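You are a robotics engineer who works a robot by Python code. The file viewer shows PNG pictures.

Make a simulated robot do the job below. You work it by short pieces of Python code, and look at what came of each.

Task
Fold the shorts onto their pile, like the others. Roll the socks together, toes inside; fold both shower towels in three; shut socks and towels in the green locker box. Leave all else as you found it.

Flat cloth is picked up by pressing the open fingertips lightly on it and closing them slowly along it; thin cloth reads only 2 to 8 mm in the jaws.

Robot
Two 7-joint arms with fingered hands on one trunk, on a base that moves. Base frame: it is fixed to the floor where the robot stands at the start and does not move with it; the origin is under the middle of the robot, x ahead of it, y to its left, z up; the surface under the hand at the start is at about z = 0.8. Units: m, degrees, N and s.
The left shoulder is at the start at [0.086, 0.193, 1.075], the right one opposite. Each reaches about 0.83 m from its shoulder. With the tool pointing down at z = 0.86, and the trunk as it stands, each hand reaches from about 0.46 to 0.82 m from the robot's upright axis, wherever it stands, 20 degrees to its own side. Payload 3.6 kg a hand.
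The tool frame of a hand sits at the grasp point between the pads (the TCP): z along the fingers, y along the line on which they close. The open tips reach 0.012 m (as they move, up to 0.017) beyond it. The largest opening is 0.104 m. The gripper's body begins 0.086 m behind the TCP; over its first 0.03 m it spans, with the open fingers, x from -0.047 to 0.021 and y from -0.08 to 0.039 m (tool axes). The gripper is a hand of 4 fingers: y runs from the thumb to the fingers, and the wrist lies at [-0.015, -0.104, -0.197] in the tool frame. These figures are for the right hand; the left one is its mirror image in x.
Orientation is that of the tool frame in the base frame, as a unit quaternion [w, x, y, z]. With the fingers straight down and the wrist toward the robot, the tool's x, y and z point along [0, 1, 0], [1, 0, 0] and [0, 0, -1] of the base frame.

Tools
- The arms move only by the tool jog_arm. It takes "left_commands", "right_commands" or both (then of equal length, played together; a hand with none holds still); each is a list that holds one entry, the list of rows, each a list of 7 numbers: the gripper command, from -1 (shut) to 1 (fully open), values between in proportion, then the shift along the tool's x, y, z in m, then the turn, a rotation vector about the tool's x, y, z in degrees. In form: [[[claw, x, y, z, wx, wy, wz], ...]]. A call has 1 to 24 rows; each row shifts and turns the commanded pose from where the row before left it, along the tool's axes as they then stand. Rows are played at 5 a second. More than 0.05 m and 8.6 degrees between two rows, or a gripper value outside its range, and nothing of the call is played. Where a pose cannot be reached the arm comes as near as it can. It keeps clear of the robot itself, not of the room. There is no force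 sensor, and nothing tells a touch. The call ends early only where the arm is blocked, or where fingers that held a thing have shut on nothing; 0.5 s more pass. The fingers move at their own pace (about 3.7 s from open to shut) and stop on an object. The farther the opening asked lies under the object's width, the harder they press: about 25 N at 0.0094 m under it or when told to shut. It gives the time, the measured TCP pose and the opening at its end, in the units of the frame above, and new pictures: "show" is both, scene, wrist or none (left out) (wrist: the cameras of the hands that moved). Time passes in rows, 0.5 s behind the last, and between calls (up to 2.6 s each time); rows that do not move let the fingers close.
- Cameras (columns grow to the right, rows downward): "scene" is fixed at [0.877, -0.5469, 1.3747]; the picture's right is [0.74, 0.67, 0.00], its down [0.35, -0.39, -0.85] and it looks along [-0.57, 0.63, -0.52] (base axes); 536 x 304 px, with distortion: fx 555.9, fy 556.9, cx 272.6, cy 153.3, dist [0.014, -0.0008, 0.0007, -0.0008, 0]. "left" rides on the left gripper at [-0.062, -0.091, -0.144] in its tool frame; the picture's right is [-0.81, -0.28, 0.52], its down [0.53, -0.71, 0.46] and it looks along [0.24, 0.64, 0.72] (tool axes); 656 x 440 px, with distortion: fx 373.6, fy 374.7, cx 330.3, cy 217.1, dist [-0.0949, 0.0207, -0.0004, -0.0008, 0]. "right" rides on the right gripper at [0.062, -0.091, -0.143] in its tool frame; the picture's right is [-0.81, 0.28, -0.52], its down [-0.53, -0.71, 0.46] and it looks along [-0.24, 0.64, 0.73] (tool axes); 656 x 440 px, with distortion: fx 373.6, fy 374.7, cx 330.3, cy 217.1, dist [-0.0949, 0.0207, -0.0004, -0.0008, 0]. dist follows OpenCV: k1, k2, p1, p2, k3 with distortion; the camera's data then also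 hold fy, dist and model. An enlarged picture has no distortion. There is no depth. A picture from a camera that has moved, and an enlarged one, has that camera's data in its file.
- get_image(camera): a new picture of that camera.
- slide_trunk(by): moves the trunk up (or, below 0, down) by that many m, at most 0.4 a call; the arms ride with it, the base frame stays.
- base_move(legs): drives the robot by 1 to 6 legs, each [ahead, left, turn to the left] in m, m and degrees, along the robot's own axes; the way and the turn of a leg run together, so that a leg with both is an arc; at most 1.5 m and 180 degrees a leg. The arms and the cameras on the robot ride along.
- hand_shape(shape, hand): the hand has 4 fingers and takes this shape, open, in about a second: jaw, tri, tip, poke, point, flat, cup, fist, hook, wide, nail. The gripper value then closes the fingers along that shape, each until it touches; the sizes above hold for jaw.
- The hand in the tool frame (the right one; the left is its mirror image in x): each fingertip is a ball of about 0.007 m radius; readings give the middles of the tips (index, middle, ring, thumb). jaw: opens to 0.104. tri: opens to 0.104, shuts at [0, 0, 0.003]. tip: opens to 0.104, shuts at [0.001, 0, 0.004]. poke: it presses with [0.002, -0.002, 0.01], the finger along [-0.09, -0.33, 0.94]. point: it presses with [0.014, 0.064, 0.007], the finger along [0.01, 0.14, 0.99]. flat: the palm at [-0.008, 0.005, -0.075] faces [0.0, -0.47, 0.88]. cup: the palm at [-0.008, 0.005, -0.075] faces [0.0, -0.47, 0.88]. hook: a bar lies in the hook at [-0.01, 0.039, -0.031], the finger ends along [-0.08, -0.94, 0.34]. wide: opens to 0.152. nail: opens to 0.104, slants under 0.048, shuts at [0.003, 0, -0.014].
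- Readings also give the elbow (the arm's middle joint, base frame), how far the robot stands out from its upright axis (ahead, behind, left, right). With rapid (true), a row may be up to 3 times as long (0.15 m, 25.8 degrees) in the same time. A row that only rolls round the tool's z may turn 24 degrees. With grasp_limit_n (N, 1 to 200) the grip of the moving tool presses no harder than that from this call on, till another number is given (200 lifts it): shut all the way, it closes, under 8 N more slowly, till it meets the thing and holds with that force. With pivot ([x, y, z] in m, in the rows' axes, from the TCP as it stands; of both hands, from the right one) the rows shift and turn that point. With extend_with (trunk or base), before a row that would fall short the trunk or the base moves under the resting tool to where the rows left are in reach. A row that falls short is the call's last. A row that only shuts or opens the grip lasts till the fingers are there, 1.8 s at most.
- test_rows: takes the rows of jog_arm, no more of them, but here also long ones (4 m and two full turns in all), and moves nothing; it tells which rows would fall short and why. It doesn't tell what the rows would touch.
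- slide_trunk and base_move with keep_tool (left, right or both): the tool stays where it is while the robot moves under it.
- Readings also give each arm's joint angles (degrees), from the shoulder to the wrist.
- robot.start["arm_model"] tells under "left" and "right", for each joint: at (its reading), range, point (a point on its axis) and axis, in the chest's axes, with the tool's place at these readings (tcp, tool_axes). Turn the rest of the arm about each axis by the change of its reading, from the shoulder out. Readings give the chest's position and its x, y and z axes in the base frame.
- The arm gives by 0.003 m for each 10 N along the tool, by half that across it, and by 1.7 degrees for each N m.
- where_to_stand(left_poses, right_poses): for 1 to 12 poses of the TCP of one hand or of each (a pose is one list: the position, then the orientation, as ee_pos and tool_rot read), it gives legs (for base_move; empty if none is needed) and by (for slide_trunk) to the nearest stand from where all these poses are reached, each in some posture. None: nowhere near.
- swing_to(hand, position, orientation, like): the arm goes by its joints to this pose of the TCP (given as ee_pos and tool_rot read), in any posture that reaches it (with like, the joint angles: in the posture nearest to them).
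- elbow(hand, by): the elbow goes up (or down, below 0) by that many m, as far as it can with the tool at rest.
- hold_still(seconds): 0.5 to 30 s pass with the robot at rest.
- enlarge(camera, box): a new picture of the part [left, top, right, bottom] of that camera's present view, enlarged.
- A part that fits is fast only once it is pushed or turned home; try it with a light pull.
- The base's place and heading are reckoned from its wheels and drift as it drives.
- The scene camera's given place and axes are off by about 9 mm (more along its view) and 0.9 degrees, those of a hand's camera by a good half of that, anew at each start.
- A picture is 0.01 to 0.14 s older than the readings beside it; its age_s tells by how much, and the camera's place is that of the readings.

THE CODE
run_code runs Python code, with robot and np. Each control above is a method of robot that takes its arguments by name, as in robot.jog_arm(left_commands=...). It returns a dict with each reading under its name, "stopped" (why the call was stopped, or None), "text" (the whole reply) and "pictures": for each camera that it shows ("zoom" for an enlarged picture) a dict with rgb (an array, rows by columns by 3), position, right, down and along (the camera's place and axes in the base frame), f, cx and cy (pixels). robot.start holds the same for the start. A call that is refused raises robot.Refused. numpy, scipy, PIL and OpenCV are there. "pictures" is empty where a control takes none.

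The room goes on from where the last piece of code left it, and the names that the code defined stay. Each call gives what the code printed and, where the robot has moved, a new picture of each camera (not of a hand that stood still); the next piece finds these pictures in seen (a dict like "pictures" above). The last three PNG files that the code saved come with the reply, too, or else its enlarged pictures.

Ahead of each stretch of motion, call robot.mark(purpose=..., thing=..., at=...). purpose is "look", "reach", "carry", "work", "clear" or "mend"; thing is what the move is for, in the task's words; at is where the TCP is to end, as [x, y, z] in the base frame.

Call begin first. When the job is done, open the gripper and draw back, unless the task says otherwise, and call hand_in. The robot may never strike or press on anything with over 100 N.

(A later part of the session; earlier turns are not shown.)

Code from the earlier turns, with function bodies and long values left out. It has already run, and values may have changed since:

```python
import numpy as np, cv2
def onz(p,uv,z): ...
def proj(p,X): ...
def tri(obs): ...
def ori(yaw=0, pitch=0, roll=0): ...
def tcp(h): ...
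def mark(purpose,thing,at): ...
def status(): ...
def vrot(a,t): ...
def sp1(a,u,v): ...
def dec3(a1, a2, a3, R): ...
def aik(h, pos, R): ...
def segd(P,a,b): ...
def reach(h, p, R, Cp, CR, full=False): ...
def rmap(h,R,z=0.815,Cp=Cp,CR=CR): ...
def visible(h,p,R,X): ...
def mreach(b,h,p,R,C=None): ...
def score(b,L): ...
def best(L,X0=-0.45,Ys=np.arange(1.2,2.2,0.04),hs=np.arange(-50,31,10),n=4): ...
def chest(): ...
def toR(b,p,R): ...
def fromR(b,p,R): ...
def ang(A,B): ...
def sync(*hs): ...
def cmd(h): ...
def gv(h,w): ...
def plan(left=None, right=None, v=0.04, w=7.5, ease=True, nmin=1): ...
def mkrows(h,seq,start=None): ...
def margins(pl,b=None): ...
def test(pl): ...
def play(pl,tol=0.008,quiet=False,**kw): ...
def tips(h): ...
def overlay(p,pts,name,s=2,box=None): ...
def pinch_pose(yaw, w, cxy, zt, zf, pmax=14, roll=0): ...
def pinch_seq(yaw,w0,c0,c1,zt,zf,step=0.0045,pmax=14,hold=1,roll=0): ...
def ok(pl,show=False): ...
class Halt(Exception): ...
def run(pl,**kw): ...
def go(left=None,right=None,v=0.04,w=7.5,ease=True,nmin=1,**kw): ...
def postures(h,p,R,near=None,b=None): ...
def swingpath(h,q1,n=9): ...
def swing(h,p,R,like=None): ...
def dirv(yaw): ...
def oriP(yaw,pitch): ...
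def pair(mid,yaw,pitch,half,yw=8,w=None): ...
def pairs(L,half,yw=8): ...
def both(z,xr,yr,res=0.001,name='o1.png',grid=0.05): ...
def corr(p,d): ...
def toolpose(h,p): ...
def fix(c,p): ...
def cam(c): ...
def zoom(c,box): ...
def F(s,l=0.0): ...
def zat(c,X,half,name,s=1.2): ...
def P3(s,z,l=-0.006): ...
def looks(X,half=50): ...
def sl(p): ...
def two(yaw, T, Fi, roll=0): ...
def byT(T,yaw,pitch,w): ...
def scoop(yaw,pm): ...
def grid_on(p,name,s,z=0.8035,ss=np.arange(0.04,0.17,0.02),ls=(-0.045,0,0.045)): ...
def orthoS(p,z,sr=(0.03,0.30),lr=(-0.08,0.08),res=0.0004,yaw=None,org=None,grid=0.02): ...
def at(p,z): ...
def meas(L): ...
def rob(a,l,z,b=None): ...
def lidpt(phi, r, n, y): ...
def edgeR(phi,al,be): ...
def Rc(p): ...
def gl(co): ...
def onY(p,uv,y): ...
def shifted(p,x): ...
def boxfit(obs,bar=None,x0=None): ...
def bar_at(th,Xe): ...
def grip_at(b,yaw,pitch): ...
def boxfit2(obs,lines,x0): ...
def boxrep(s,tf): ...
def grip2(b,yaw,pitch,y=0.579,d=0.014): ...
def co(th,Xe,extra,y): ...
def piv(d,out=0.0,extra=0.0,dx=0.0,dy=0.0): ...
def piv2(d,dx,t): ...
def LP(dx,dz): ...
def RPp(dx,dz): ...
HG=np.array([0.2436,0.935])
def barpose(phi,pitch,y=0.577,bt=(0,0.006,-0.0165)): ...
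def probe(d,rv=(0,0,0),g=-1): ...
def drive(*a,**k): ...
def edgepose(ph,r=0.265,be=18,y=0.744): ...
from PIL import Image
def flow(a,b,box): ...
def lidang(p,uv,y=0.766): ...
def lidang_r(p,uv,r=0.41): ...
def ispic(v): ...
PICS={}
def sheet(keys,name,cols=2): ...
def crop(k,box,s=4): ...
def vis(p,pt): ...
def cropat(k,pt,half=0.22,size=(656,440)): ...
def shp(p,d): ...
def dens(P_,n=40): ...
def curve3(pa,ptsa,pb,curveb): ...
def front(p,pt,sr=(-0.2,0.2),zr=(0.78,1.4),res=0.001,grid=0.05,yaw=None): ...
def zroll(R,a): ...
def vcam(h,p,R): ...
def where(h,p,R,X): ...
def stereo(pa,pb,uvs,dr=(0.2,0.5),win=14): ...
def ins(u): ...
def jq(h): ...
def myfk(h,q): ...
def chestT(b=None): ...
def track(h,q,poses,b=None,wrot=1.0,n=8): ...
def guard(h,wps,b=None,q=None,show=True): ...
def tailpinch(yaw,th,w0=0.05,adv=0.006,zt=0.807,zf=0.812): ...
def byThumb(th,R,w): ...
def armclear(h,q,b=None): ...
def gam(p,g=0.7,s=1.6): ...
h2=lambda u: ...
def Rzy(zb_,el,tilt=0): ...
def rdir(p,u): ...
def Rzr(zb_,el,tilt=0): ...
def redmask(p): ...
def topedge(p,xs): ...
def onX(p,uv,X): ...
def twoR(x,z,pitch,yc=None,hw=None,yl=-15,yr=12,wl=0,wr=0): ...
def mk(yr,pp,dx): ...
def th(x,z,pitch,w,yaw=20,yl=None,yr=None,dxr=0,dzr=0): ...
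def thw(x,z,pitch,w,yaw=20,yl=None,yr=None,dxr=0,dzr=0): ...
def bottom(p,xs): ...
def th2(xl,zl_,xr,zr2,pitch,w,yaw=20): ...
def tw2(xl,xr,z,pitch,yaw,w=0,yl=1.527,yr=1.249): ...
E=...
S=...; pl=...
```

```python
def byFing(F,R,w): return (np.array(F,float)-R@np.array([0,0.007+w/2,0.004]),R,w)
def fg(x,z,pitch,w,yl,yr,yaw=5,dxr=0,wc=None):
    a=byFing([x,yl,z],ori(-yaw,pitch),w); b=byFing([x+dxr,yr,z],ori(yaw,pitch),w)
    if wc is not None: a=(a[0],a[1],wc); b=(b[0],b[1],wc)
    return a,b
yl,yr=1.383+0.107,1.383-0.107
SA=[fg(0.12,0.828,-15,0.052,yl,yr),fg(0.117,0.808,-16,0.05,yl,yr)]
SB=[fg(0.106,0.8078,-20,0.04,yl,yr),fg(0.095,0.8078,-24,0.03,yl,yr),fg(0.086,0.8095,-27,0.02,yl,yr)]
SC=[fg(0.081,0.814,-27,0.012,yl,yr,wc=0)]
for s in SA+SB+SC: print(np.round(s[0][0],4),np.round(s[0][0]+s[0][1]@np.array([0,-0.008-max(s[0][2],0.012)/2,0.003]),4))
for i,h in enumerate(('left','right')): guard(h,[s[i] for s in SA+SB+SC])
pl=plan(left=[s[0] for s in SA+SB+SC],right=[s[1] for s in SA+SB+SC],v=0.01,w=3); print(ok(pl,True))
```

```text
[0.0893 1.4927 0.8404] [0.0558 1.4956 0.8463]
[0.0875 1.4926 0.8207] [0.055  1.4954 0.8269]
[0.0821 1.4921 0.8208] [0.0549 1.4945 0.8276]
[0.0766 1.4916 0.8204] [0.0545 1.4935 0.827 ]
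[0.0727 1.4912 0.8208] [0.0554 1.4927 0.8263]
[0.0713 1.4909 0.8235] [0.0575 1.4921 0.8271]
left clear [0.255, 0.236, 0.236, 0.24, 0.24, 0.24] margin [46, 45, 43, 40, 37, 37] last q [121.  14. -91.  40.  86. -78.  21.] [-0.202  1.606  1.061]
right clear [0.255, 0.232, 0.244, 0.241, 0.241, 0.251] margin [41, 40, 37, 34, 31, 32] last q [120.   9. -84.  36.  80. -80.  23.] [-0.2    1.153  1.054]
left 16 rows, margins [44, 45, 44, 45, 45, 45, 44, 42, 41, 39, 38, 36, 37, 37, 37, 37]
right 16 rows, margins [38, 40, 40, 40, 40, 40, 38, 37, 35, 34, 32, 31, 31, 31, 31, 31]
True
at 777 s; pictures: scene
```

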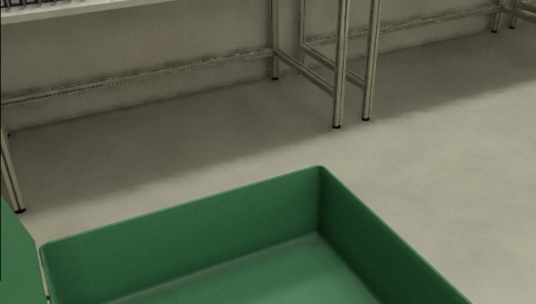

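```python
pl=plan(left=[s[0] for s in SA],right=[s[1] for s in SA],v=0.012,w=3)
mark('reach','red shower towel',SB[-1][1][0]); run(pl,grasp_limit_n=15)
pl=plan(left=[s[0] for s in SB],right=[s[1] for s in SB],v=0.003,w=2,nmin=7,ease=False)
run(pl,grasp_limit_n=15)
print(tips('left'),tips('right'))
zl=zoom('left',[230,180,470,370]); zr_=zoom('right',[190,180,430,370])
sheet([zl,zr_],'a.png')
```

```text
left at [0.0867 1.4925 0.8209] err [-0.8 -0.1  0.2] mm 0.1 deg, width 0.0495
right at [0.087  1.2734 0.8209] err [-0.4 -0.1  0.2] mm 0.3 deg, width 0.0499
left at [0.0717 1.4913 0.8211] err [-1.1  0.2  0.3] mm 0.2 deg, width 0.0218
right at [0.0714 1.2751 0.8211] err [-1.3  0.3  0.3] mm 0.2 deg, width 0.023
[[0.0822 1.4847 0.8111]
 [0.088  1.5016 0.8098]
 [0.0861 1.5186 0.8134]
 [0.0594 1.4916 0.8252]] [[0.0843 1.2824 0.8113]
 [0.0883 1.2653 0.8094]
 [0.0875 1.249  0.8146]
 [0.058  1.2739 0.8266]]
at 781 s; pictures: scene, right, left, a.png
```

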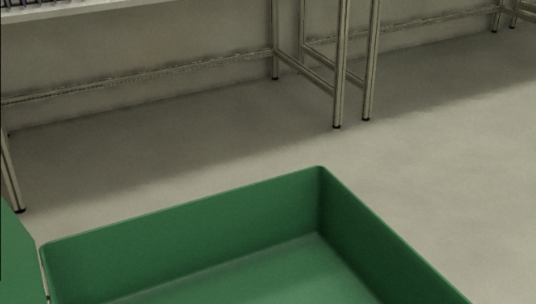

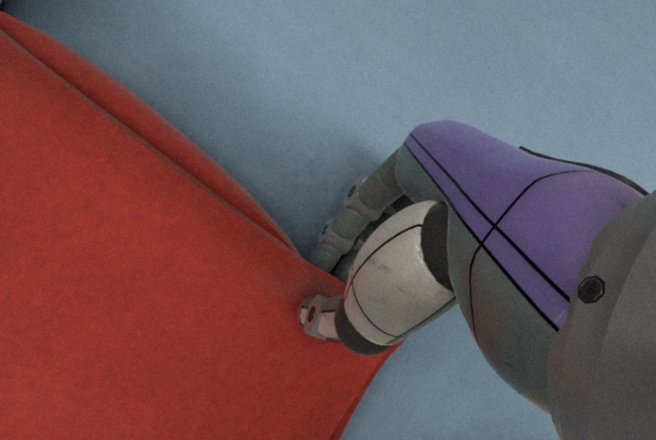

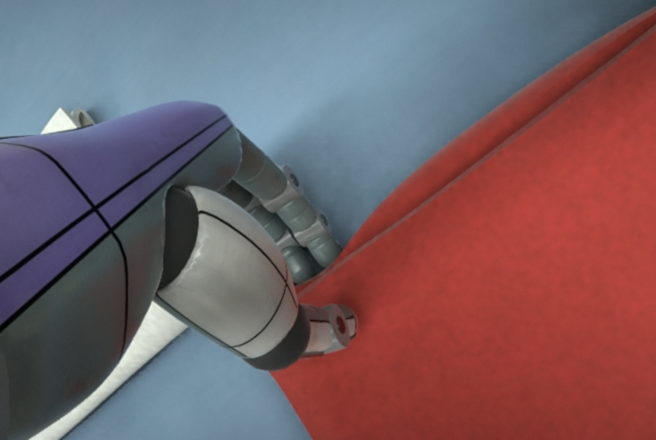

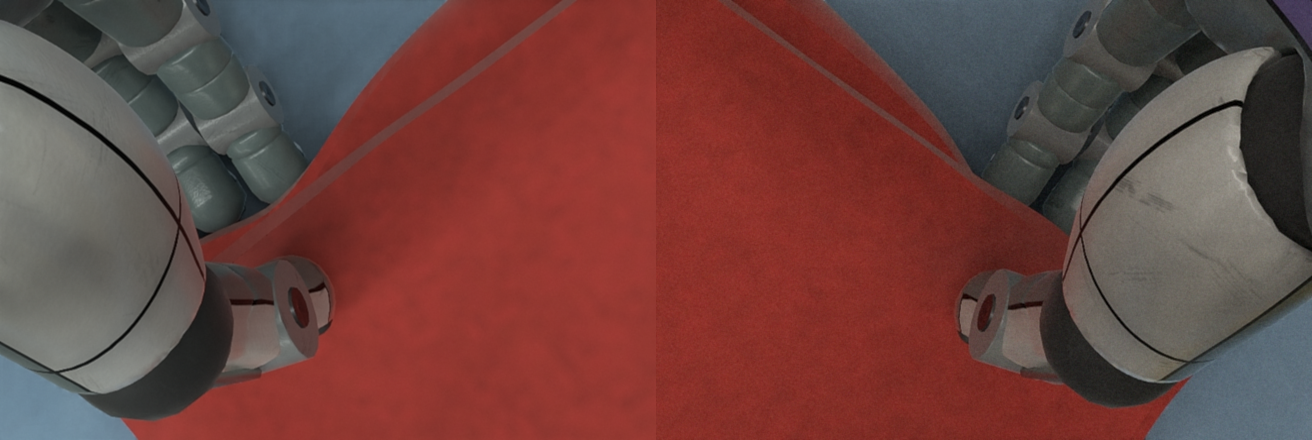

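```python
PICS['l']=cam('left');PICS['r']=cam('right')
seen=dict(left=PICS['l'],right=PICS['r'])
both(0.825,(-0.05,0.15),(1.2,1.56),0.0005,'b.png',0.02)
zl=zoom('left',[280,230,400,340]); zr_=zoom('right',[260,230,380,340])
Image.fromarray(np.hstack([gam(zl,0.6,1),gam(zr_,0.6,1)])).save('a.png')
print(PICS['l']['position'])
```

```text
[0.048  1.431  0.9865]
at 781 s; pictures: b.png, a.png
```

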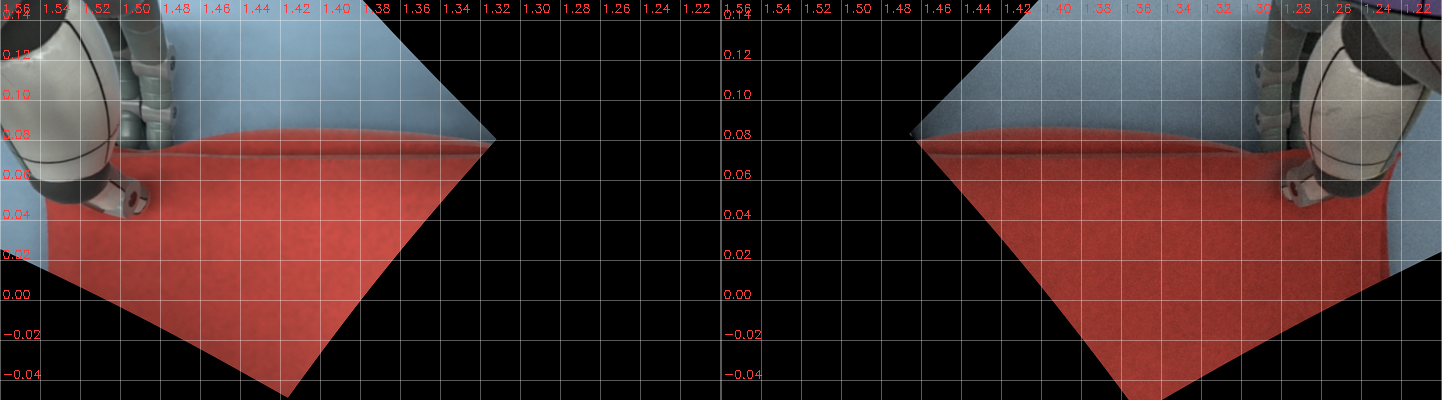

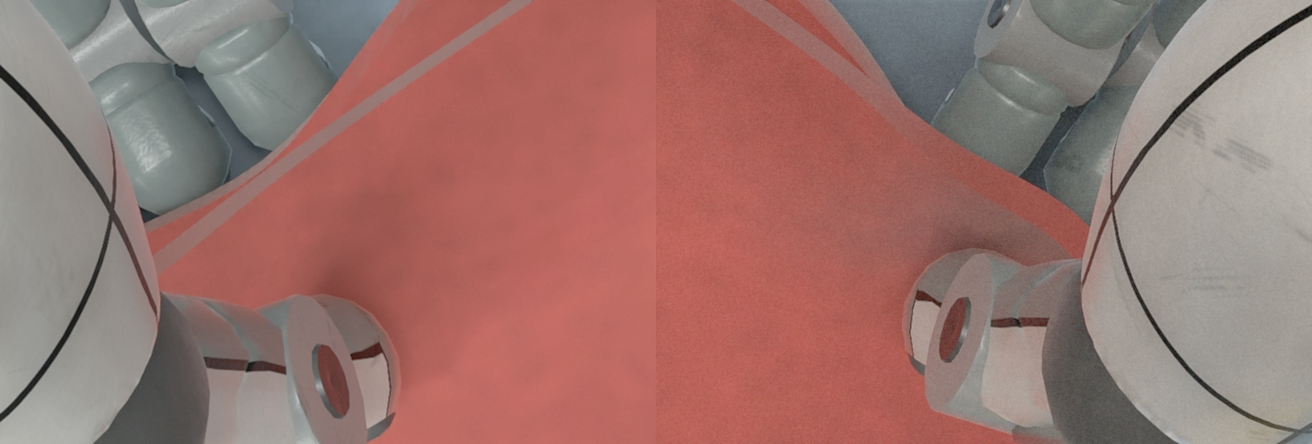

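```python
def ft(F,T,yl,yr,yaw=5,wc=None):
    d=np.hypot(F[0]-T[0],F[1]-T[1]); p=np.degrees(np.arctan2(F[1]-T[1],F[0]-T[0]))+1.0
    return fg(F[0],F[1],p,max(d-0.015,0.0),yl,yr,yaw,wc=wc)
S1=[ft((0.086,0.8092),(0.048,0.8275),yl,yr),ft((0.086,0.8078),(0.048,0.8205),yl,yr)]
S2=[ft((0.077,0.8075),(0.048,0.8205),yl,yr),ft((0.070,0.8075),(0.048,0.8205),yl,yr)]
for s in S1+S2: print(np.round(s[0][0],4),round(s[0][2],4),np.round(s[0][0]+s[0][1]@np.array([0,-0.008-s[0][2]/2,0.003]),4))
pl=plan(left=[s[0] for s in S1],right=[s[1] for s in S1],v=0.004,w=3,nmin=4,ease=False)
if ok(pl):
    mark('reach','red shower towel',S2[-1][1][0]); run(pl,grasp_limit_n=15)
    print(tips('left'),tips('right'))
    pl=plan(left=[s[0] for s in S2],right=[s[1] for s in S2],v=0.003,w=3,nmin=5,ease=False)
    if ok(pl): run(pl,grasp_limit_n=15)
    print(tips('left'),tips('right'))
zl=zoom('left',[260,200,440,360]); zr_=zoom('right',[220,200,400,360])
Image.fromarray(np.hstack([gam(zl,0.7,1),gam(zr_,0.7,1)])).save('a.png')
```

```text
[0.069  1.4915 0.8214] 0.0272 [0.0482 1.4933 0.8277]
[0.0686 1.4915 0.8175] 0.0251 [0.0482 1.4933 0.8208]
[0.0645 1.4911 0.8172] 0.0168 [0.0483 1.4925 0.8209]
[0.0613 1.4908 0.817 ] 0.0106 [0.0484 1.4919 0.821 ]
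left at [0.0677 1.4916 0.8179] err [-0.9  0.1  0.4] mm 0.2 deg, width 0.0242
right at [0.0675 1.2743 0.8178] err [-1.1 -0.1  0.3] mm 0.3 deg, width 0.0234
[[0.0841 1.4841 0.8088]
 [0.0854 1.5011 0.8079]
 [0.0886 1.5178 0.8116]
 [0.0468 1.4933 0.8219]] [[0.0847 1.2827 0.8077]
 [0.0855 1.2651 0.8082]
 [0.088  1.249  0.8107]
 [0.0476 1.2723 0.8213]]
left at [0.0598 1.4904 0.8177] err [-1.6 -0.3  0.7] mm 0.4 deg, width 0.0133
right at [0.0605 1.2754 0.817 ] err [-0.8  0.2 -0. ] mm 0.3 deg, width 0.014
[[0.0672 1.4839 0.8095]
 [0.069  1.5006 0.8098]
 [0.0695 1.5175 0.8126]
 [0.0521 1.4899 0.8209]] [[0.0689 1.2807 0.8085]
 [0.0712 1.2661 0.8072]
 [0.0719 1.249  0.8122]
 [0.0533 1.2758 0.8202]]
at 784 s; pictures: scene, right, left, a.png
```

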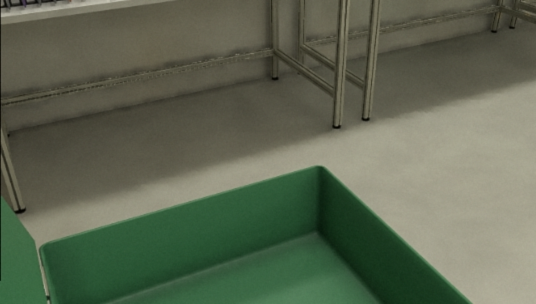

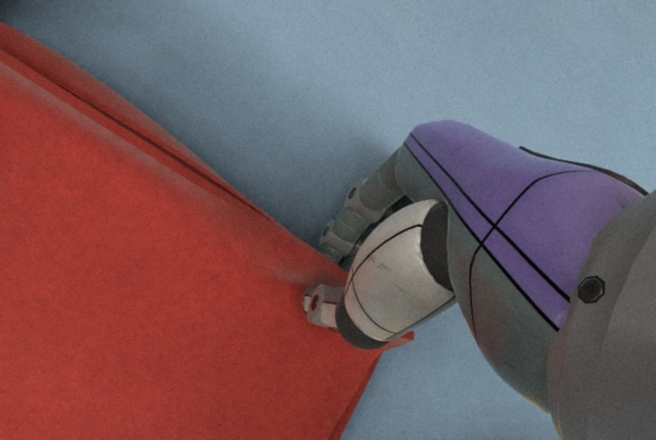

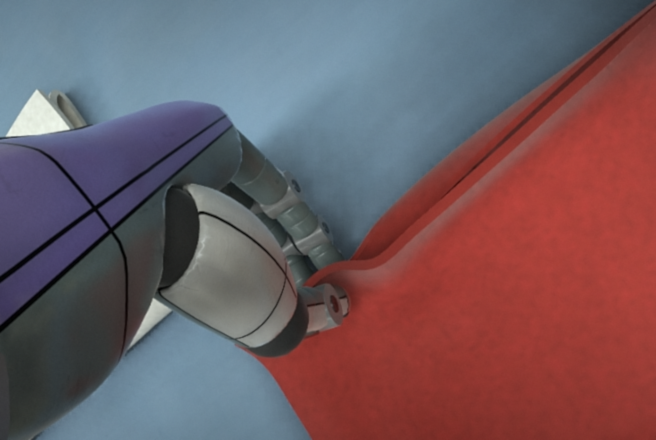

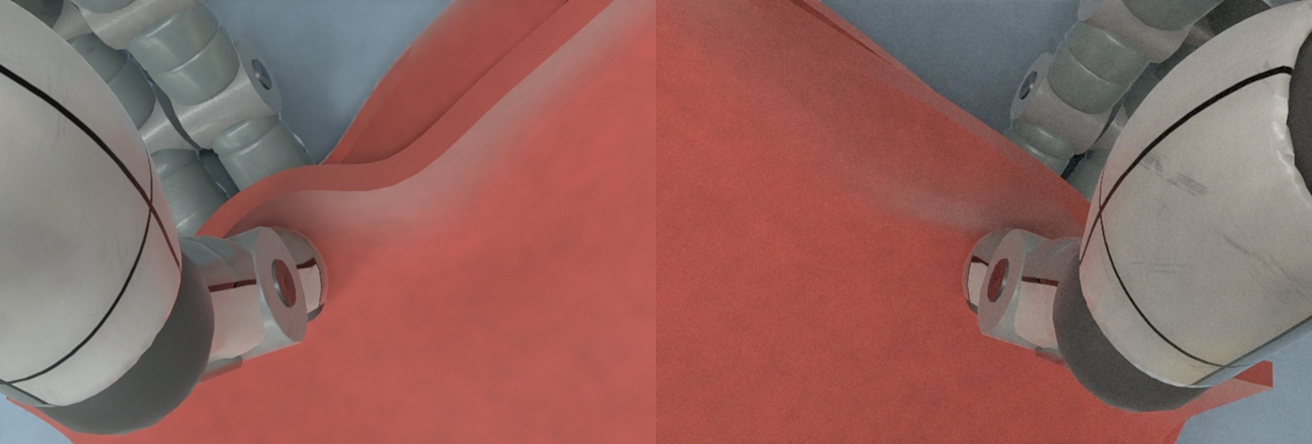

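```python
pL,RL_=tcp('left');pR,RR_=tcp('right')
A=(S2[-1][0][0]+np.array([0,0,-0.0005]),S2[-1][0][1],0); B=(S2[-1][1][0]+np.array([0,0,-0.0005]),S2[-1][1][1],0)
pl=plan(left=[A],right=[B],nmin=4,ease=False)
run(pl,grasp_limit_n=15)
print(tips('left'),tips('right'))
Up=((np.array([0.052,A[0][1],0.86]),ori(-5,-18),0),(np.array([0.052,B[0][1],0.86]),ori(5,-18),0))
pl=plan(left=[Up[0]],right=[Up[1]],v=0.01,w=4)
mark('carry','red shower towel',Up[1][0]); run(pl,grasp_limit_n=15)
zl=zoom('left',[260,140,520,360]); zr_=zoom('right',[140,140,400,360])
Image.fromarray(np.hstack([gam(zl,0.7,1),gam(zr_,0.7,1)])).save('a.png')
```

```text
left at [0.06   1.4908 0.817 ] err [-1.3  0.1  0.5] mm 0.4 deg, width 0.0062
right at [0.0606 1.275  0.8171] err [-0.8 -0.2  0.6] mm 0.3 deg, width 0.0097
[[0.0668 1.4844 0.8072]
 [0.0681 1.5    0.8092]
 [0.0661 1.5181 0.8138]
 [0.0517 1.4912 0.8196]] [[0.0685 1.2816 0.8096]
 [0.071  1.2648 0.8086]
 [0.0685 1.2489 0.8146]
 [0.0519 1.2754 0.8198]]
left at [0.0512 1.4901 0.86  ] err [-0.8 -0.7  0. ] mm 0.3 deg, width 0.0059
right at [0.0513 1.2753 0.86  ] err [-0.7  0.   0. ] mm 0.2 deg, width 0.0097
at 787 s; pictures: scene, right, left, a.png
```

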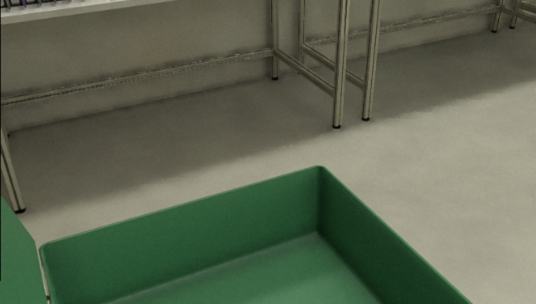

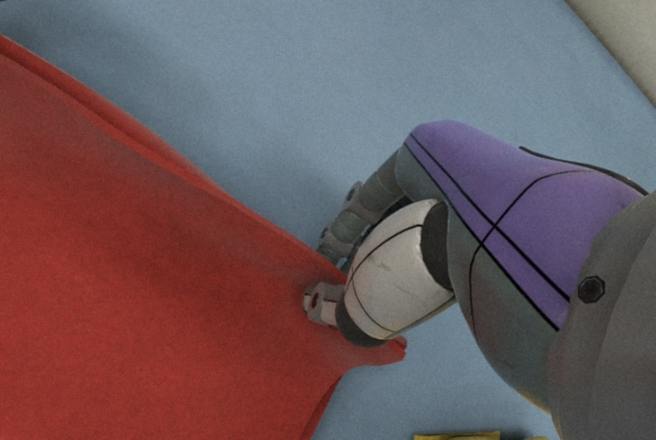

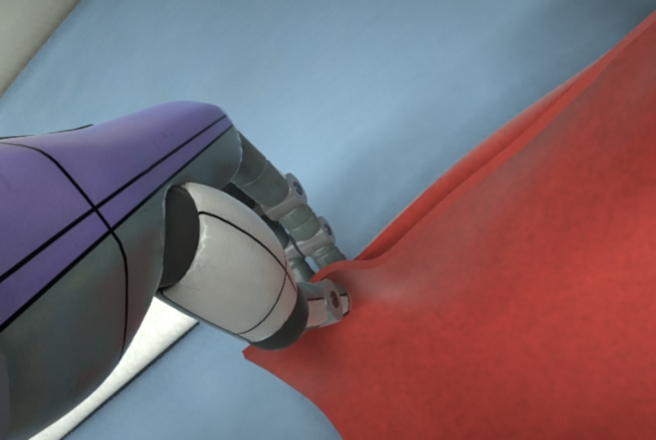

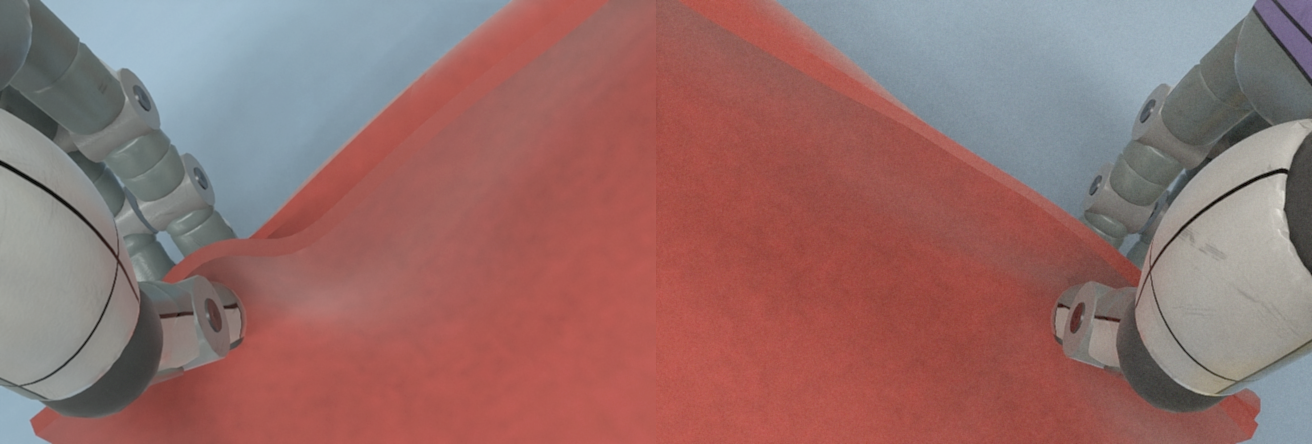

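```python
Pl0,Pr0=PICS['l'],PICS['r']
PICS['l']=cam('left');PICS['r']=cam('right')
for P in [(0.075,1.46,0.812),(0.08,1.42,0.812),(0.08,1.38,0.812),(0.065,1.46,0.85),(0.07,1.42,0.845),(0.07,1.38,0.84)]:
    print(P,np.round(proj(PICS['l'],np.array(P))),np.round(proj(PICS['r'],np.array(P))))
print(topedge(PICS['l'],range(360,656,30)))
print(topedge(PICS['r'],range(0,300,30)))
seen=dict(left=PICS['l'],right=PICS['r'])
both(0.85,(-0.05,0.15),(1.2,1.56),0.0005,'b.png',0.02)
```

```text
(0.075, 1.46, 0.812) [376. 224.] [66. 67.]
(0.08, 1.42, 0.812) [427. 176.] [129. 104.]
(0.08, 1.38, 0.812) [484. 132.] [184. 147.]
(0.065, 1.46, 0.85) [365. 225.] [31. 34.]
(0.07, 1.42, 0.845) [427. 170.] [109.  86.]
(0.07, 1.38, 0.84) [495. 123.] [174. 140.]
[(360, 253), (390, 223), (420, 195), (450, 169), (480, 144), (510, 122), (540, 101), (570, 81), (600, 58), (630, 33)]
[(0, 35), (30, 52), (60, 70), (90, 89), (120, 109), (150, 131), (180, 154), (210, 180), (240, 203), (270, 222)]
at 787 s; pictures: b.png
```

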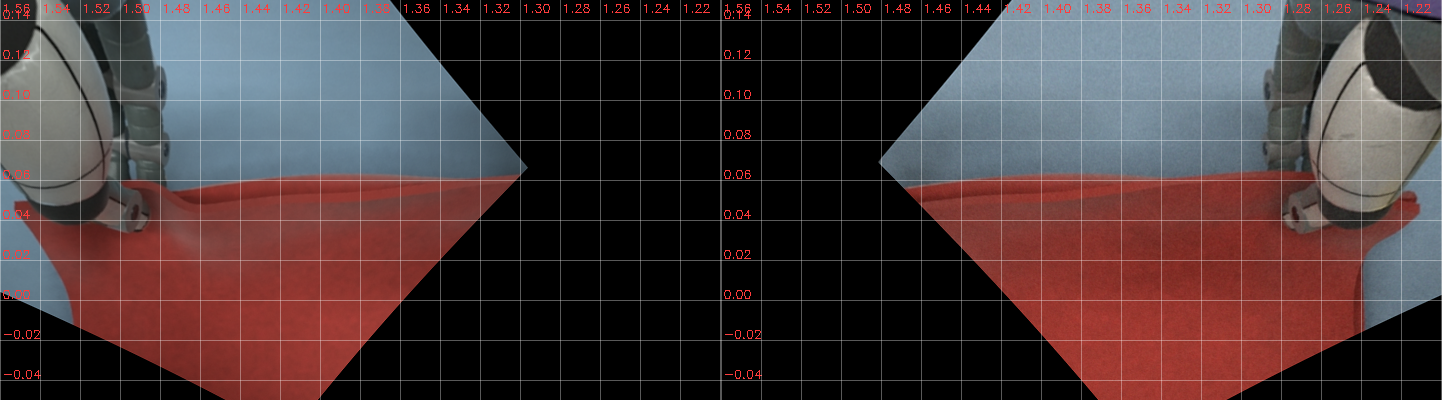

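```python
yL,yR=1.490,1.2755
def cw(x,z,pitch,dy=0,yaw=5,roll=0,w=0): return (np.array([x,yL+dy,z]),ori(-yaw,pitch,roll),w),(np.array([x,yR+dy,z]),ori(yaw,pitch,-roll),w)
S=[cw(0.03,0.895,-12),cw(-0.005,0.935,-8)]
pl=plan(left=[s[0] for s in S],right=[s[1] for s in S],v=0.016,w=4)
if ok(pl):
    mark('carry','red shower towel',S[-1][1][0]); run(pl,grasp_limit_n=15)
```

```text
left at [-0.0064  1.4901  0.9348] err [-1.4  0.1 -0.2] mm 0.5 deg, width 0.0043
right at [-0.0061  1.2749  0.935 ] err [-1.1 -0.6  0. ] mm 0.4 deg, width 0.0097
at 789 s; pictures: scene, right, left
```

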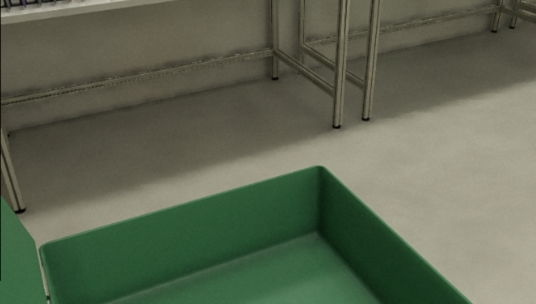

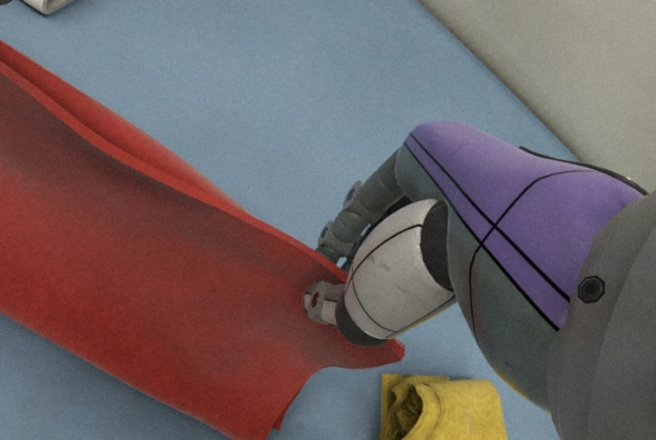

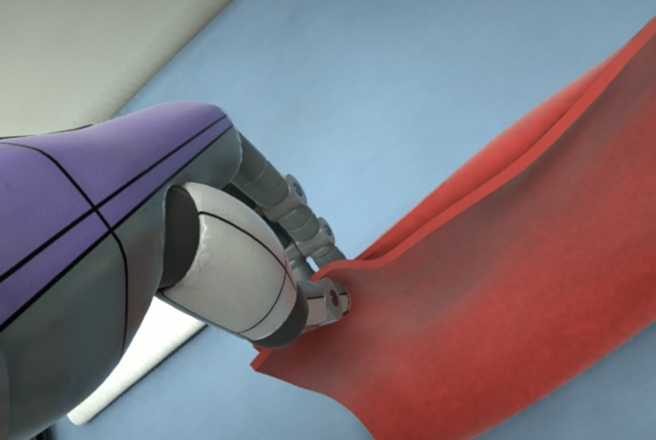

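```python
S=[cw(-0.045,0.985,-6),cw(-0.055,1.05,-2),cw(-0.05,1.135,4)]
for i,h in enumerate(('left','right')): guard(h,[s[i] for s in S])
pl=plan(left=[s[0] for s in S],right=[s[1] for s in S],v=0.02,w=4)
if ok(pl,True):
    mark('carry','red shower towel',S[-1][1][0]); run(pl,grasp_limit_n=15)
status()
```

```text
left clear [0.353, 0.374, 0.393] margin [29, 23, 16] last q [154.  42. -82. 101.  84. -89.  54.] [-0.296  1.744  1.205]
right clear [0.332, 0.357, 0.383] margin [28, 24, 21] last q [149.  36. -75.  99.  79. -94.  58.] [-0.27   1.013  1.196]
left 12 rows, margins [34, 32, 30, 29, 27, 26, 25, 24, 23, 23, 21, 20]
right 12 rows, margins [33, 32, 31, 30, 26, 26, 25, 22, 22, 22, 19, 19]
left at [-0.0515  1.4897  1.1358] err [-1.5 -0.3  0.8] mm 0.3 deg, width 0.0043
right at [-0.0505  1.2746  1.1352] err [-0.5 -0.9  0.2] mm 0.3 deg, width 0.0097
t 792.4 base [-0.5974  1.3657 -0.2   ] chest [-0.5285  1.364   1.0878] trunk [-0.305, 0.231]
left [-0.0515  1.4897  1.1358] z [ 0.0737 -0.0084 -0.9972] y [ 0.9935 -0.0861  0.0741] w 0.0043 q [153.1, 42.4, -81.1, 101.4, 83.3, -89.7, 54.6] elb [-0.2957  1.7451  1.203 ]
right [-0.0505  1.2746  1.1352] z [ 0.072   0.0076 -0.9974] y [0.994  0.0816 0.0724] w 0.0097 q [148.4, 35.7, -75.0, 99.6, 79.2, -94.4, 58.0] elb [-0.2703  1.0116  1.195 ]
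at 792 s; pictures: scene, right, left
```

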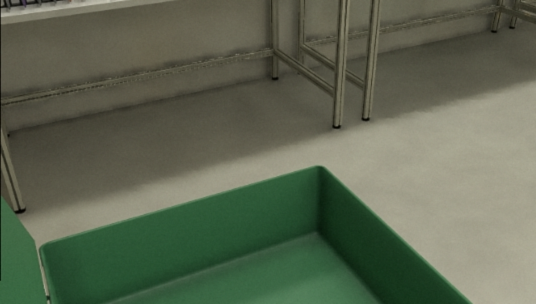

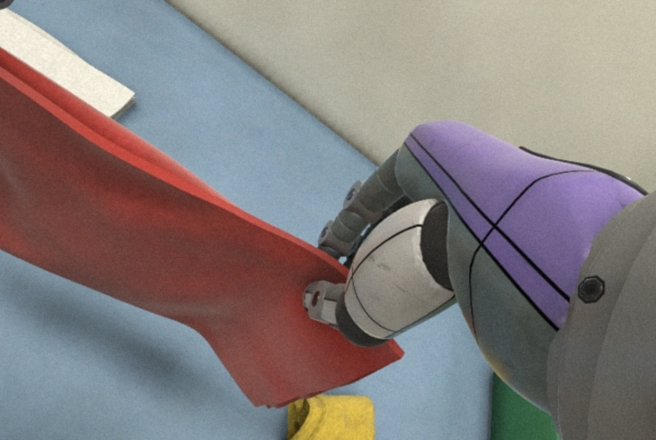

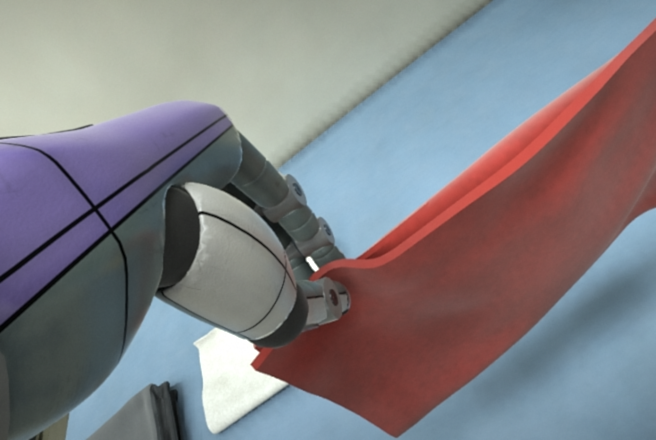

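```python
mark('carry','red shower towel',(-0.04,0.47,1.135))
r=drive((-0.595,0.561,0))
status()
```

```text
legs [[0.004, -0.805, 0.2]] base [-0.598  0.557 -0.2  ]
t 800.1 base [-0.598  0.557 -0.2  ] chest [-0.5302  0.5562  1.0877] trunk [-0.306, 0.23]
left [-0.0531  0.6813  1.135 ] z [ 0.0737 -0.0085 -0.9972] y [ 0.9933 -0.0885  0.0742] w 0.0043 q [153.1, 42.4, -81.2, 101.5, 83.3, -89.7, 54.6] elb [-0.2964  0.9371  1.202 ]
right [-0.0524  0.4666  1.1347] z [ 0.072   0.0076 -0.9974] y [0.994  0.0816 0.0724] w 0.0097 q [148.4, 35.6, -75.0, 99.7, 79.2, -94.4, 58.1] elb [-0.2723  0.2042  1.195 ]
at 800 s; pictures: scene, right, left
```

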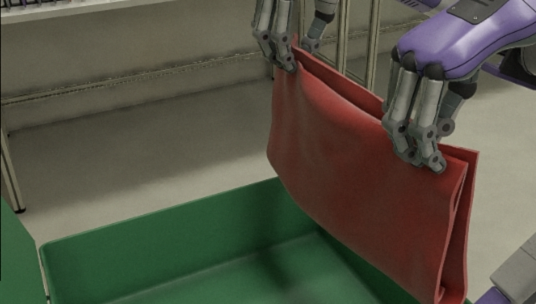

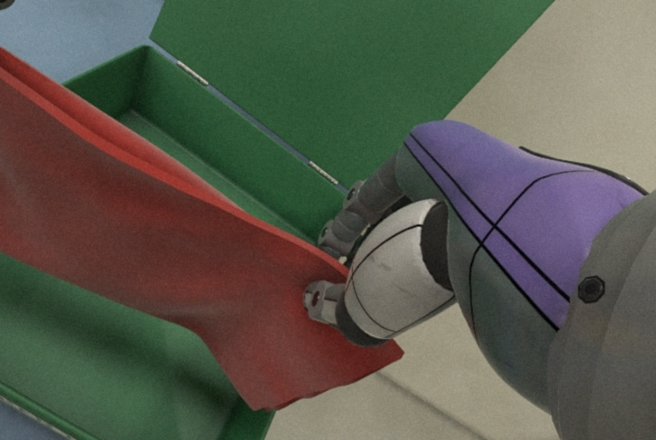

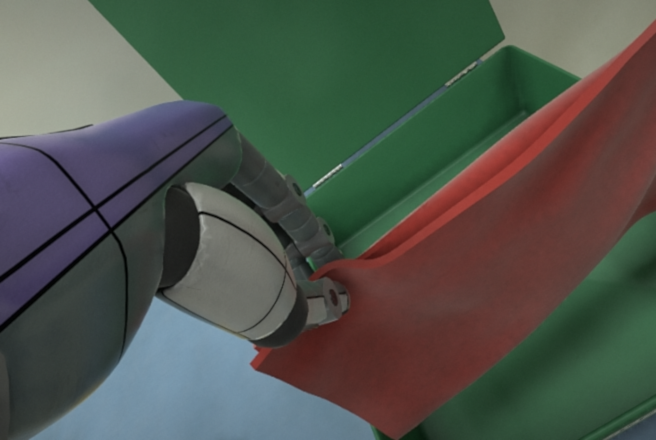

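```python
PICS['l']=cam('left');PICS['r']=cam('right');PICS['s']=cam('scene')
PICS['l_b']=PICS['l'];PICS['r_b']=PICS['r']
seen=dict(left=PICS['l'],right=PICS['r'])
both(0.932,(-0.22,0.32),(0.3,0.86),0.0008,'b.png',0.05)
za=zoom('left',[290,20,600,228]); zb=zoom('right',[60,20,370,228])
zc=zoom('left',[340,300,656,440]); zd=zoom('right',[0,300,316,440])
def gg(p,g=0.6): 
    q=dict(p); q['rgb']=((p['rgb']/255.)**g*255).astype('uint8'); return q
sheet([gg(za),gg(zb),gg(zc),gg(zd)],'a.png')
print(za['rgb'].shape,zc['rgb'].shape)
```

```text
(444, 656, 3) (444, 656, 3)
at 801 s; pictures: b.png, a.png
```

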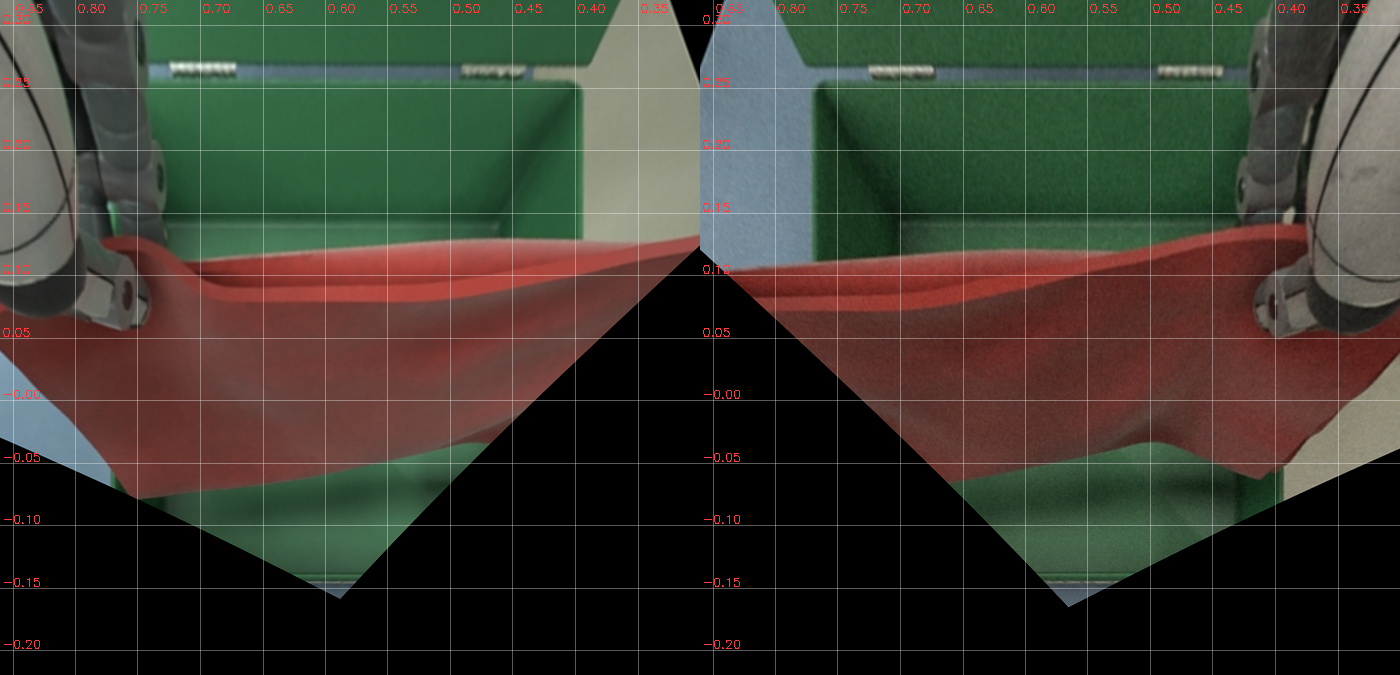

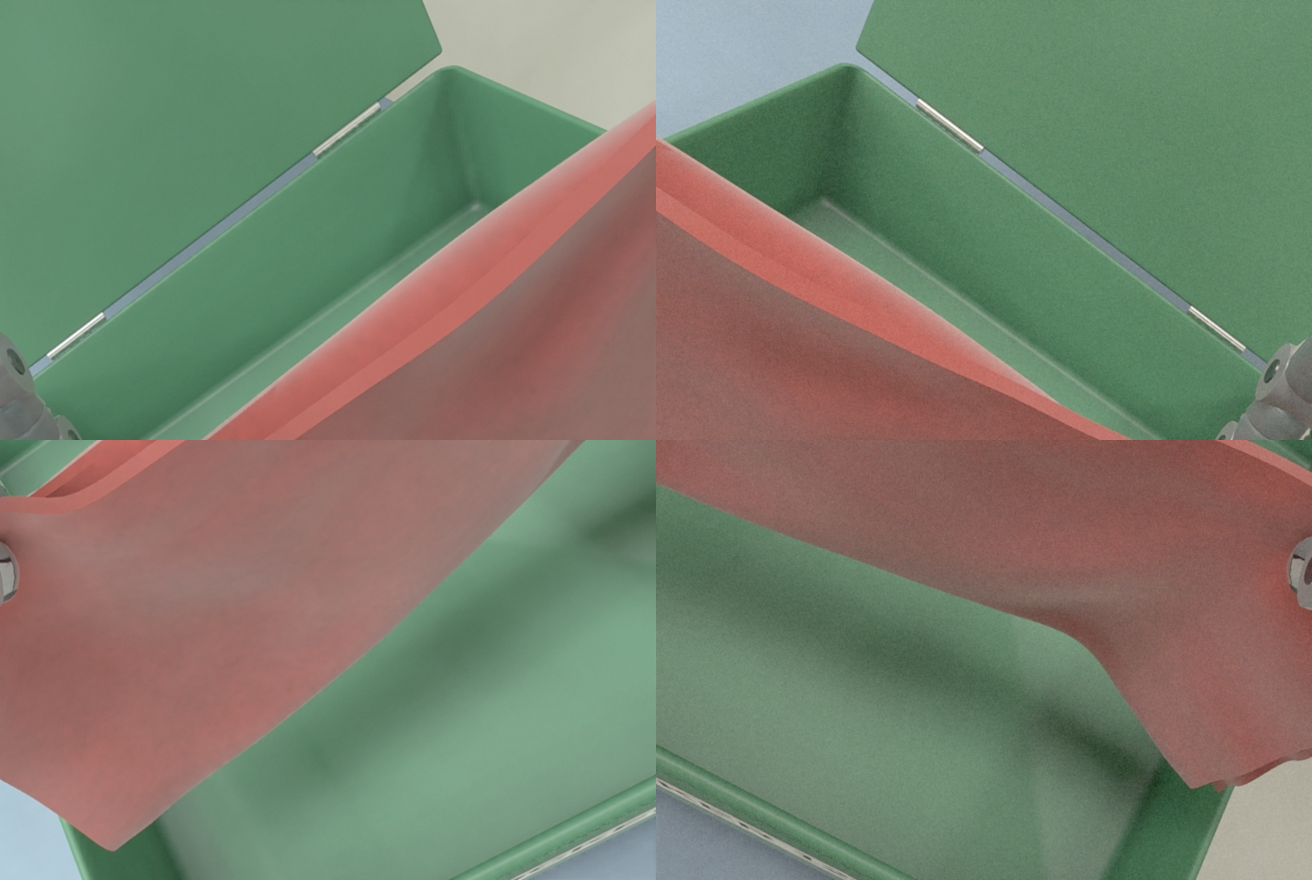

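```python
k=444/440
def U(x,y): return (x,y*k)
for a,b_ in [((48,359),(917-656,101)),((104,315),(982-656,149)),((314,153),(1190-656,308)),((380,104),(1245-656,350))]:
    print(tri([(za,U(*a)),(zb,U(*b_))]))
for z in (0.807,0.812):
    print('BR floor',np.round(onz(za,U(477,203),z),3),'BL floor',np.round(onz(zb,U(826-656,200),z),3))
    print('L floor edge',np.round(onz(zc,U(180,879-440),z),3),np.round(onz(zc,U(160,815-440),z),3),'R floor edge',np.round(onz(zd,U(1106-656,879-440),z),3),np.round(onz(zd,U(1155-656,765-440),z),3))
print('rim',np.round(onz(za,U(605,131),0.932),3),np.round(onz(zb,U(662-656,137),0.932),3),np.round(onz(zc,U(62,822-440),0.932),3),np.round(onz(zd,U(1232-656,790-440),0.932),3))
print('front inner',np.round(onz(zc,U(655,778-440),0.932),3),np.round(onz(zd,U(2,745-440),0.932),3),np.round(onz(zd,U(935-656,879-440),0.932),3))
# towel corners
print('towel corners L top',np.round(onX(PICS['l'],(252,365),-0.065),3),'R top',np.round(onX(PICS['r'],(403,355),-0.06),3))
for z in (0.96,0.97,0.98): print('bottom',np.round(onz(PICS['l'],(397,437),z),3),np.round(onz(PICS['r'],(254,408),z),3),np.round(onz(PICS['r'],(192,329),z),3))
print(HG)
```

```text
(array([0.2642, 0.7248, 0.9306]), [0.00014303126070628597, 0.00014303126070645703])
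(array([0.2601, 0.6715, 0.9348]), [0.00027097020880995803, 0.00027097020881023954])
(array([0.2586, 0.4928, 0.936 ]), [0.00016948607154971656, 0.00016948607154967991])
(array([0.2582, 0.4419, 0.9357]), [0.0002168024958293244, 0.00021680249582963006])
BR floor [0.251 0.4   0.807] BL floor [0.251 0.763 0.807]
L floor edge [-0.078  0.768  0.807] [-0.046  0.763  0.807] R floor edge [-0.09   0.397  0.807] [-0.027  0.402  0.807]
BR floor [0.247 0.402 0.812] BL floor [0.247 0.761 0.812]
L floor edge [-0.079  0.767  0.812] [-0.047  0.761  0.812] R floor edge [-0.091  0.399  0.812] [-0.028  0.403  0.812]
rim [0.128 0.395 0.932] [0.111 0.771 0.932] [-0.059  0.771  0.932] [-0.055  0.393  0.932]
front inner [-0.139  0.568  0.932] [-0.137  0.594  0.932] [-0.135  0.489  0.932]
towel corners L top [-0.065  0.736  1.129] R top [-0.06   0.411  1.131]
bottom [-0.083  0.742  0.96 ] [-0.07   0.422  0.96 ] [-0.041  0.5    0.96 ]
bottom [-0.086  0.738  0.97 ] [-0.072  0.425  0.97 ] [-0.045  0.501  0.97 ]
bottom [-0.088  0.734  0.98 ] [-0.075  0.428  0.98 ] [-0.049  0.502  0.98 ]
[0.2436 0.935 ]
at 801 s; pictures: none, as the robot has not moved
```

```python
yL,yR=0.582+0.1075,0.582-0.1072
S=[cw(-0.07,1.08,2),cw(-0.085,1.02,-2),cw(-0.085,0.985,-4)]
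D=[cw(-0.075,0.97,-6),cw(-0.048,0.953,-9),cw(0.0,0.915,-15),cw(0.042,0.868,-22),cw(0.066,0.838,-26),cw(0.072,0.828,-27)]
for i,h in enumerate(('left','right')): guard(h,[s[i] for s in S+D])
pl=plan(left=[s[0] for s in S+D],right=[s[1] for s in S+D],v=0.018,w=4)
if ok(pl,True):
    pl=plan(left=[s[0] for s in S],right=[s[1] for s in S],v=0.018,w=4)
    mark('carry','red shower towel',D[-1][1][0]); run(pl,grasp_limit_n=15)
```

```text
left clear [0.383, 0.367, 0.355, 0.346, 0.338, 0.314, 0.289, 0.254, 0.246] margin [21, 26, 26, 29, 33, 37, 38, 38, 37] last q [122.  15. -93.  39.  88. -77.  20.] [-0.204  0.798  1.067]
right clear [0.369, 0.351, 0.333, 0.328, 0.319, 0.298, 0.277, 0.256, 0.254] margin [22, 24, 26, 27, 29, 32, 34, 33, 29] last q [121.   6. -87.  33.  82. -79.  22.] [-0.201  0.359  1.06 ]
left 23 rows, margins [21, 22, 23, 24, 24, 24, 25, 26, 26, 27, 29, 30, 32, 34, 36, 36, 36, 37, 39, 39, 41, 39, 36]
right 23 rows, margins [18, 21, 22, 22, 22, 25, 25, 25, 27, 29, 30, 30, 31, 34, 35, 35, 36, 38, 38, 40, 37, 32, 29]
left at [-0.0854  0.6901  0.9847] err [-0.4  0.6 -0.3] mm 0.2 deg, width 0.0043
right at [-0.0844  0.4753  0.9854] err [0.6 0.5 0.4] mm 0.2 deg, width 0.0097
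at 804 s; pictures: scene, right, left
```

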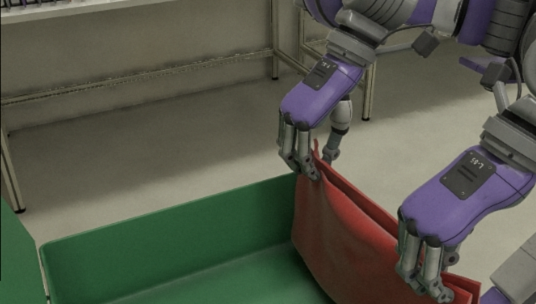

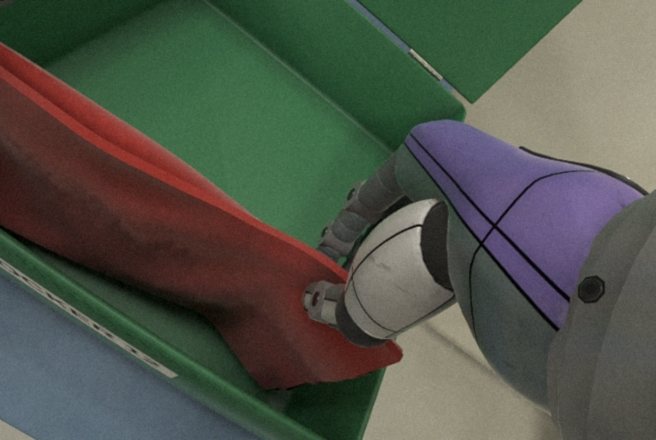

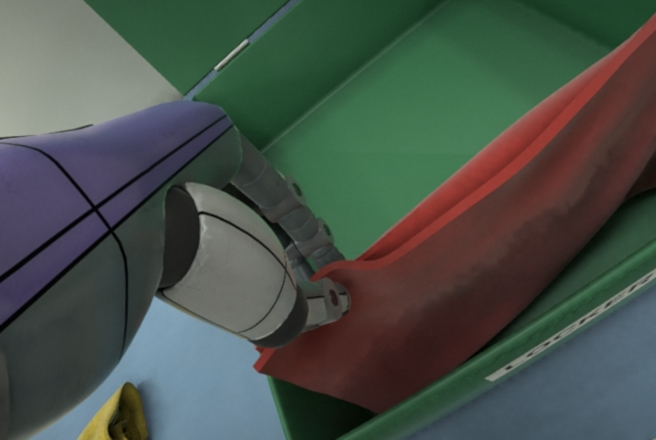

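```python
pl=plan(left=[s[0] for s in D],right=[s[1] for s in D],v=0.016,w=4)
if ok(pl):
    mark('carry','red shower towel',D[-1][1][0]); run(pl,grasp_limit_n=15)
print(tips('left'),tips('right'))
```

```text
left at [0.0719 0.6896 0.8278] err [-0.1  0.1 -0.2] mm 0.2 deg, width 0.0047
right at [0.0723 0.4754 0.8289] err [0.3 0.6 0.9] mm 0.4 deg, width 0.0094
[[0.0791 0.6833 0.8188]
 [0.0788 0.7001 0.8204]
 [0.078  0.7171 0.8254]
 [0.0645 0.6892 0.8293]] [[0.0796 0.482  0.821 ]
 [0.0817 0.4651 0.8214]
 [0.0804 0.4493 0.8269]
 [0.0655 0.4759 0.8309]]
at 809 s; pictures: scene, right, left
```

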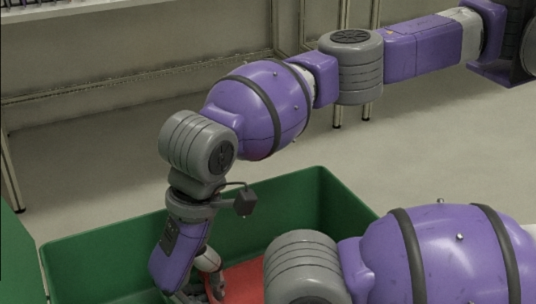

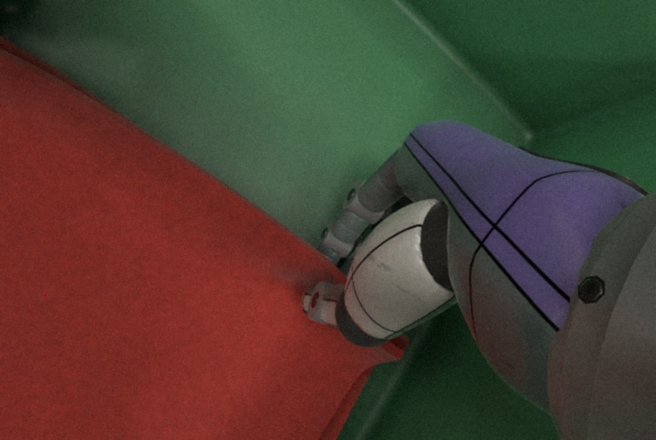

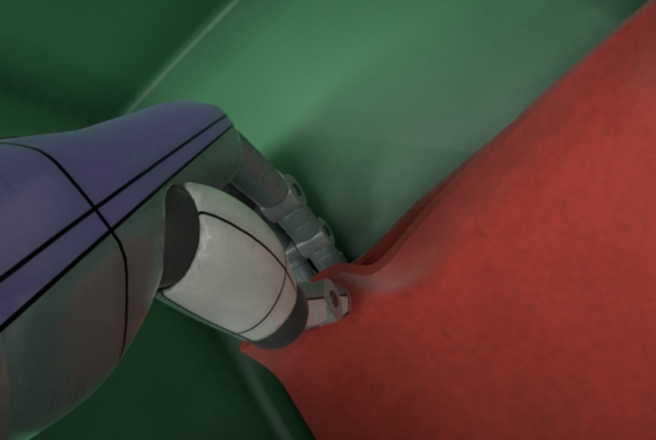

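```python
yl,yr=yL,yR
S=[ft((0.092,0.8175),(0.066,0.830),yl,yr),ft((0.11,0.817),(0.069,0.830),yl,yr),ft((0.124,0.818),(0.074,0.831),yl,yr)]
pl=plan(left=[s[0] for s in S],right=[s[1] for s in S],v=0.004,w=3,nmin=8,ease=False)
if ok(pl):
    mark('clear','red shower towel',(0.0,yr,1.02)); run(pl)
    S=[cw(0.097,0.86,-14,w=0.045),cw(0.07,0.93,-10,w=0.05),cw(0.02,1.02,-8,w=0.05)]
    pl=plan(left=[s[0] for s in S],right=[s[1] for s in S],v=0.028,w=4)
    if ok(pl): run(pl)
PICS['l']=cam('left');PICS['r']=cam('right')
seen=dict(left=gg(PICS['l']),right=gg(PICS['r']))
both(0.82,(-0.22,0.32),(0.3,0.86),0.0008,'b.png',0.05)
```

```text
left at [0.1012 0.6913 0.8278] err [ 0.8 -0.3 -0. ] mm 0.1 deg, width 0.0343
right at [0.1016 0.4733 0.828 ] err [1.1 0.5 0.2] mm 0.2 deg, width 0.0374
left at [0.0211 0.6894 1.0202] err [ 1.1 -0.1  0.2] mm 0.2 deg, width 0.0491
right at [0.0205 0.4756 1.0204] err [0.5 0.8 0.4] mm 0.3 deg, width 0.0491
at 813 s; pictures: scene, right, left, b.png
```

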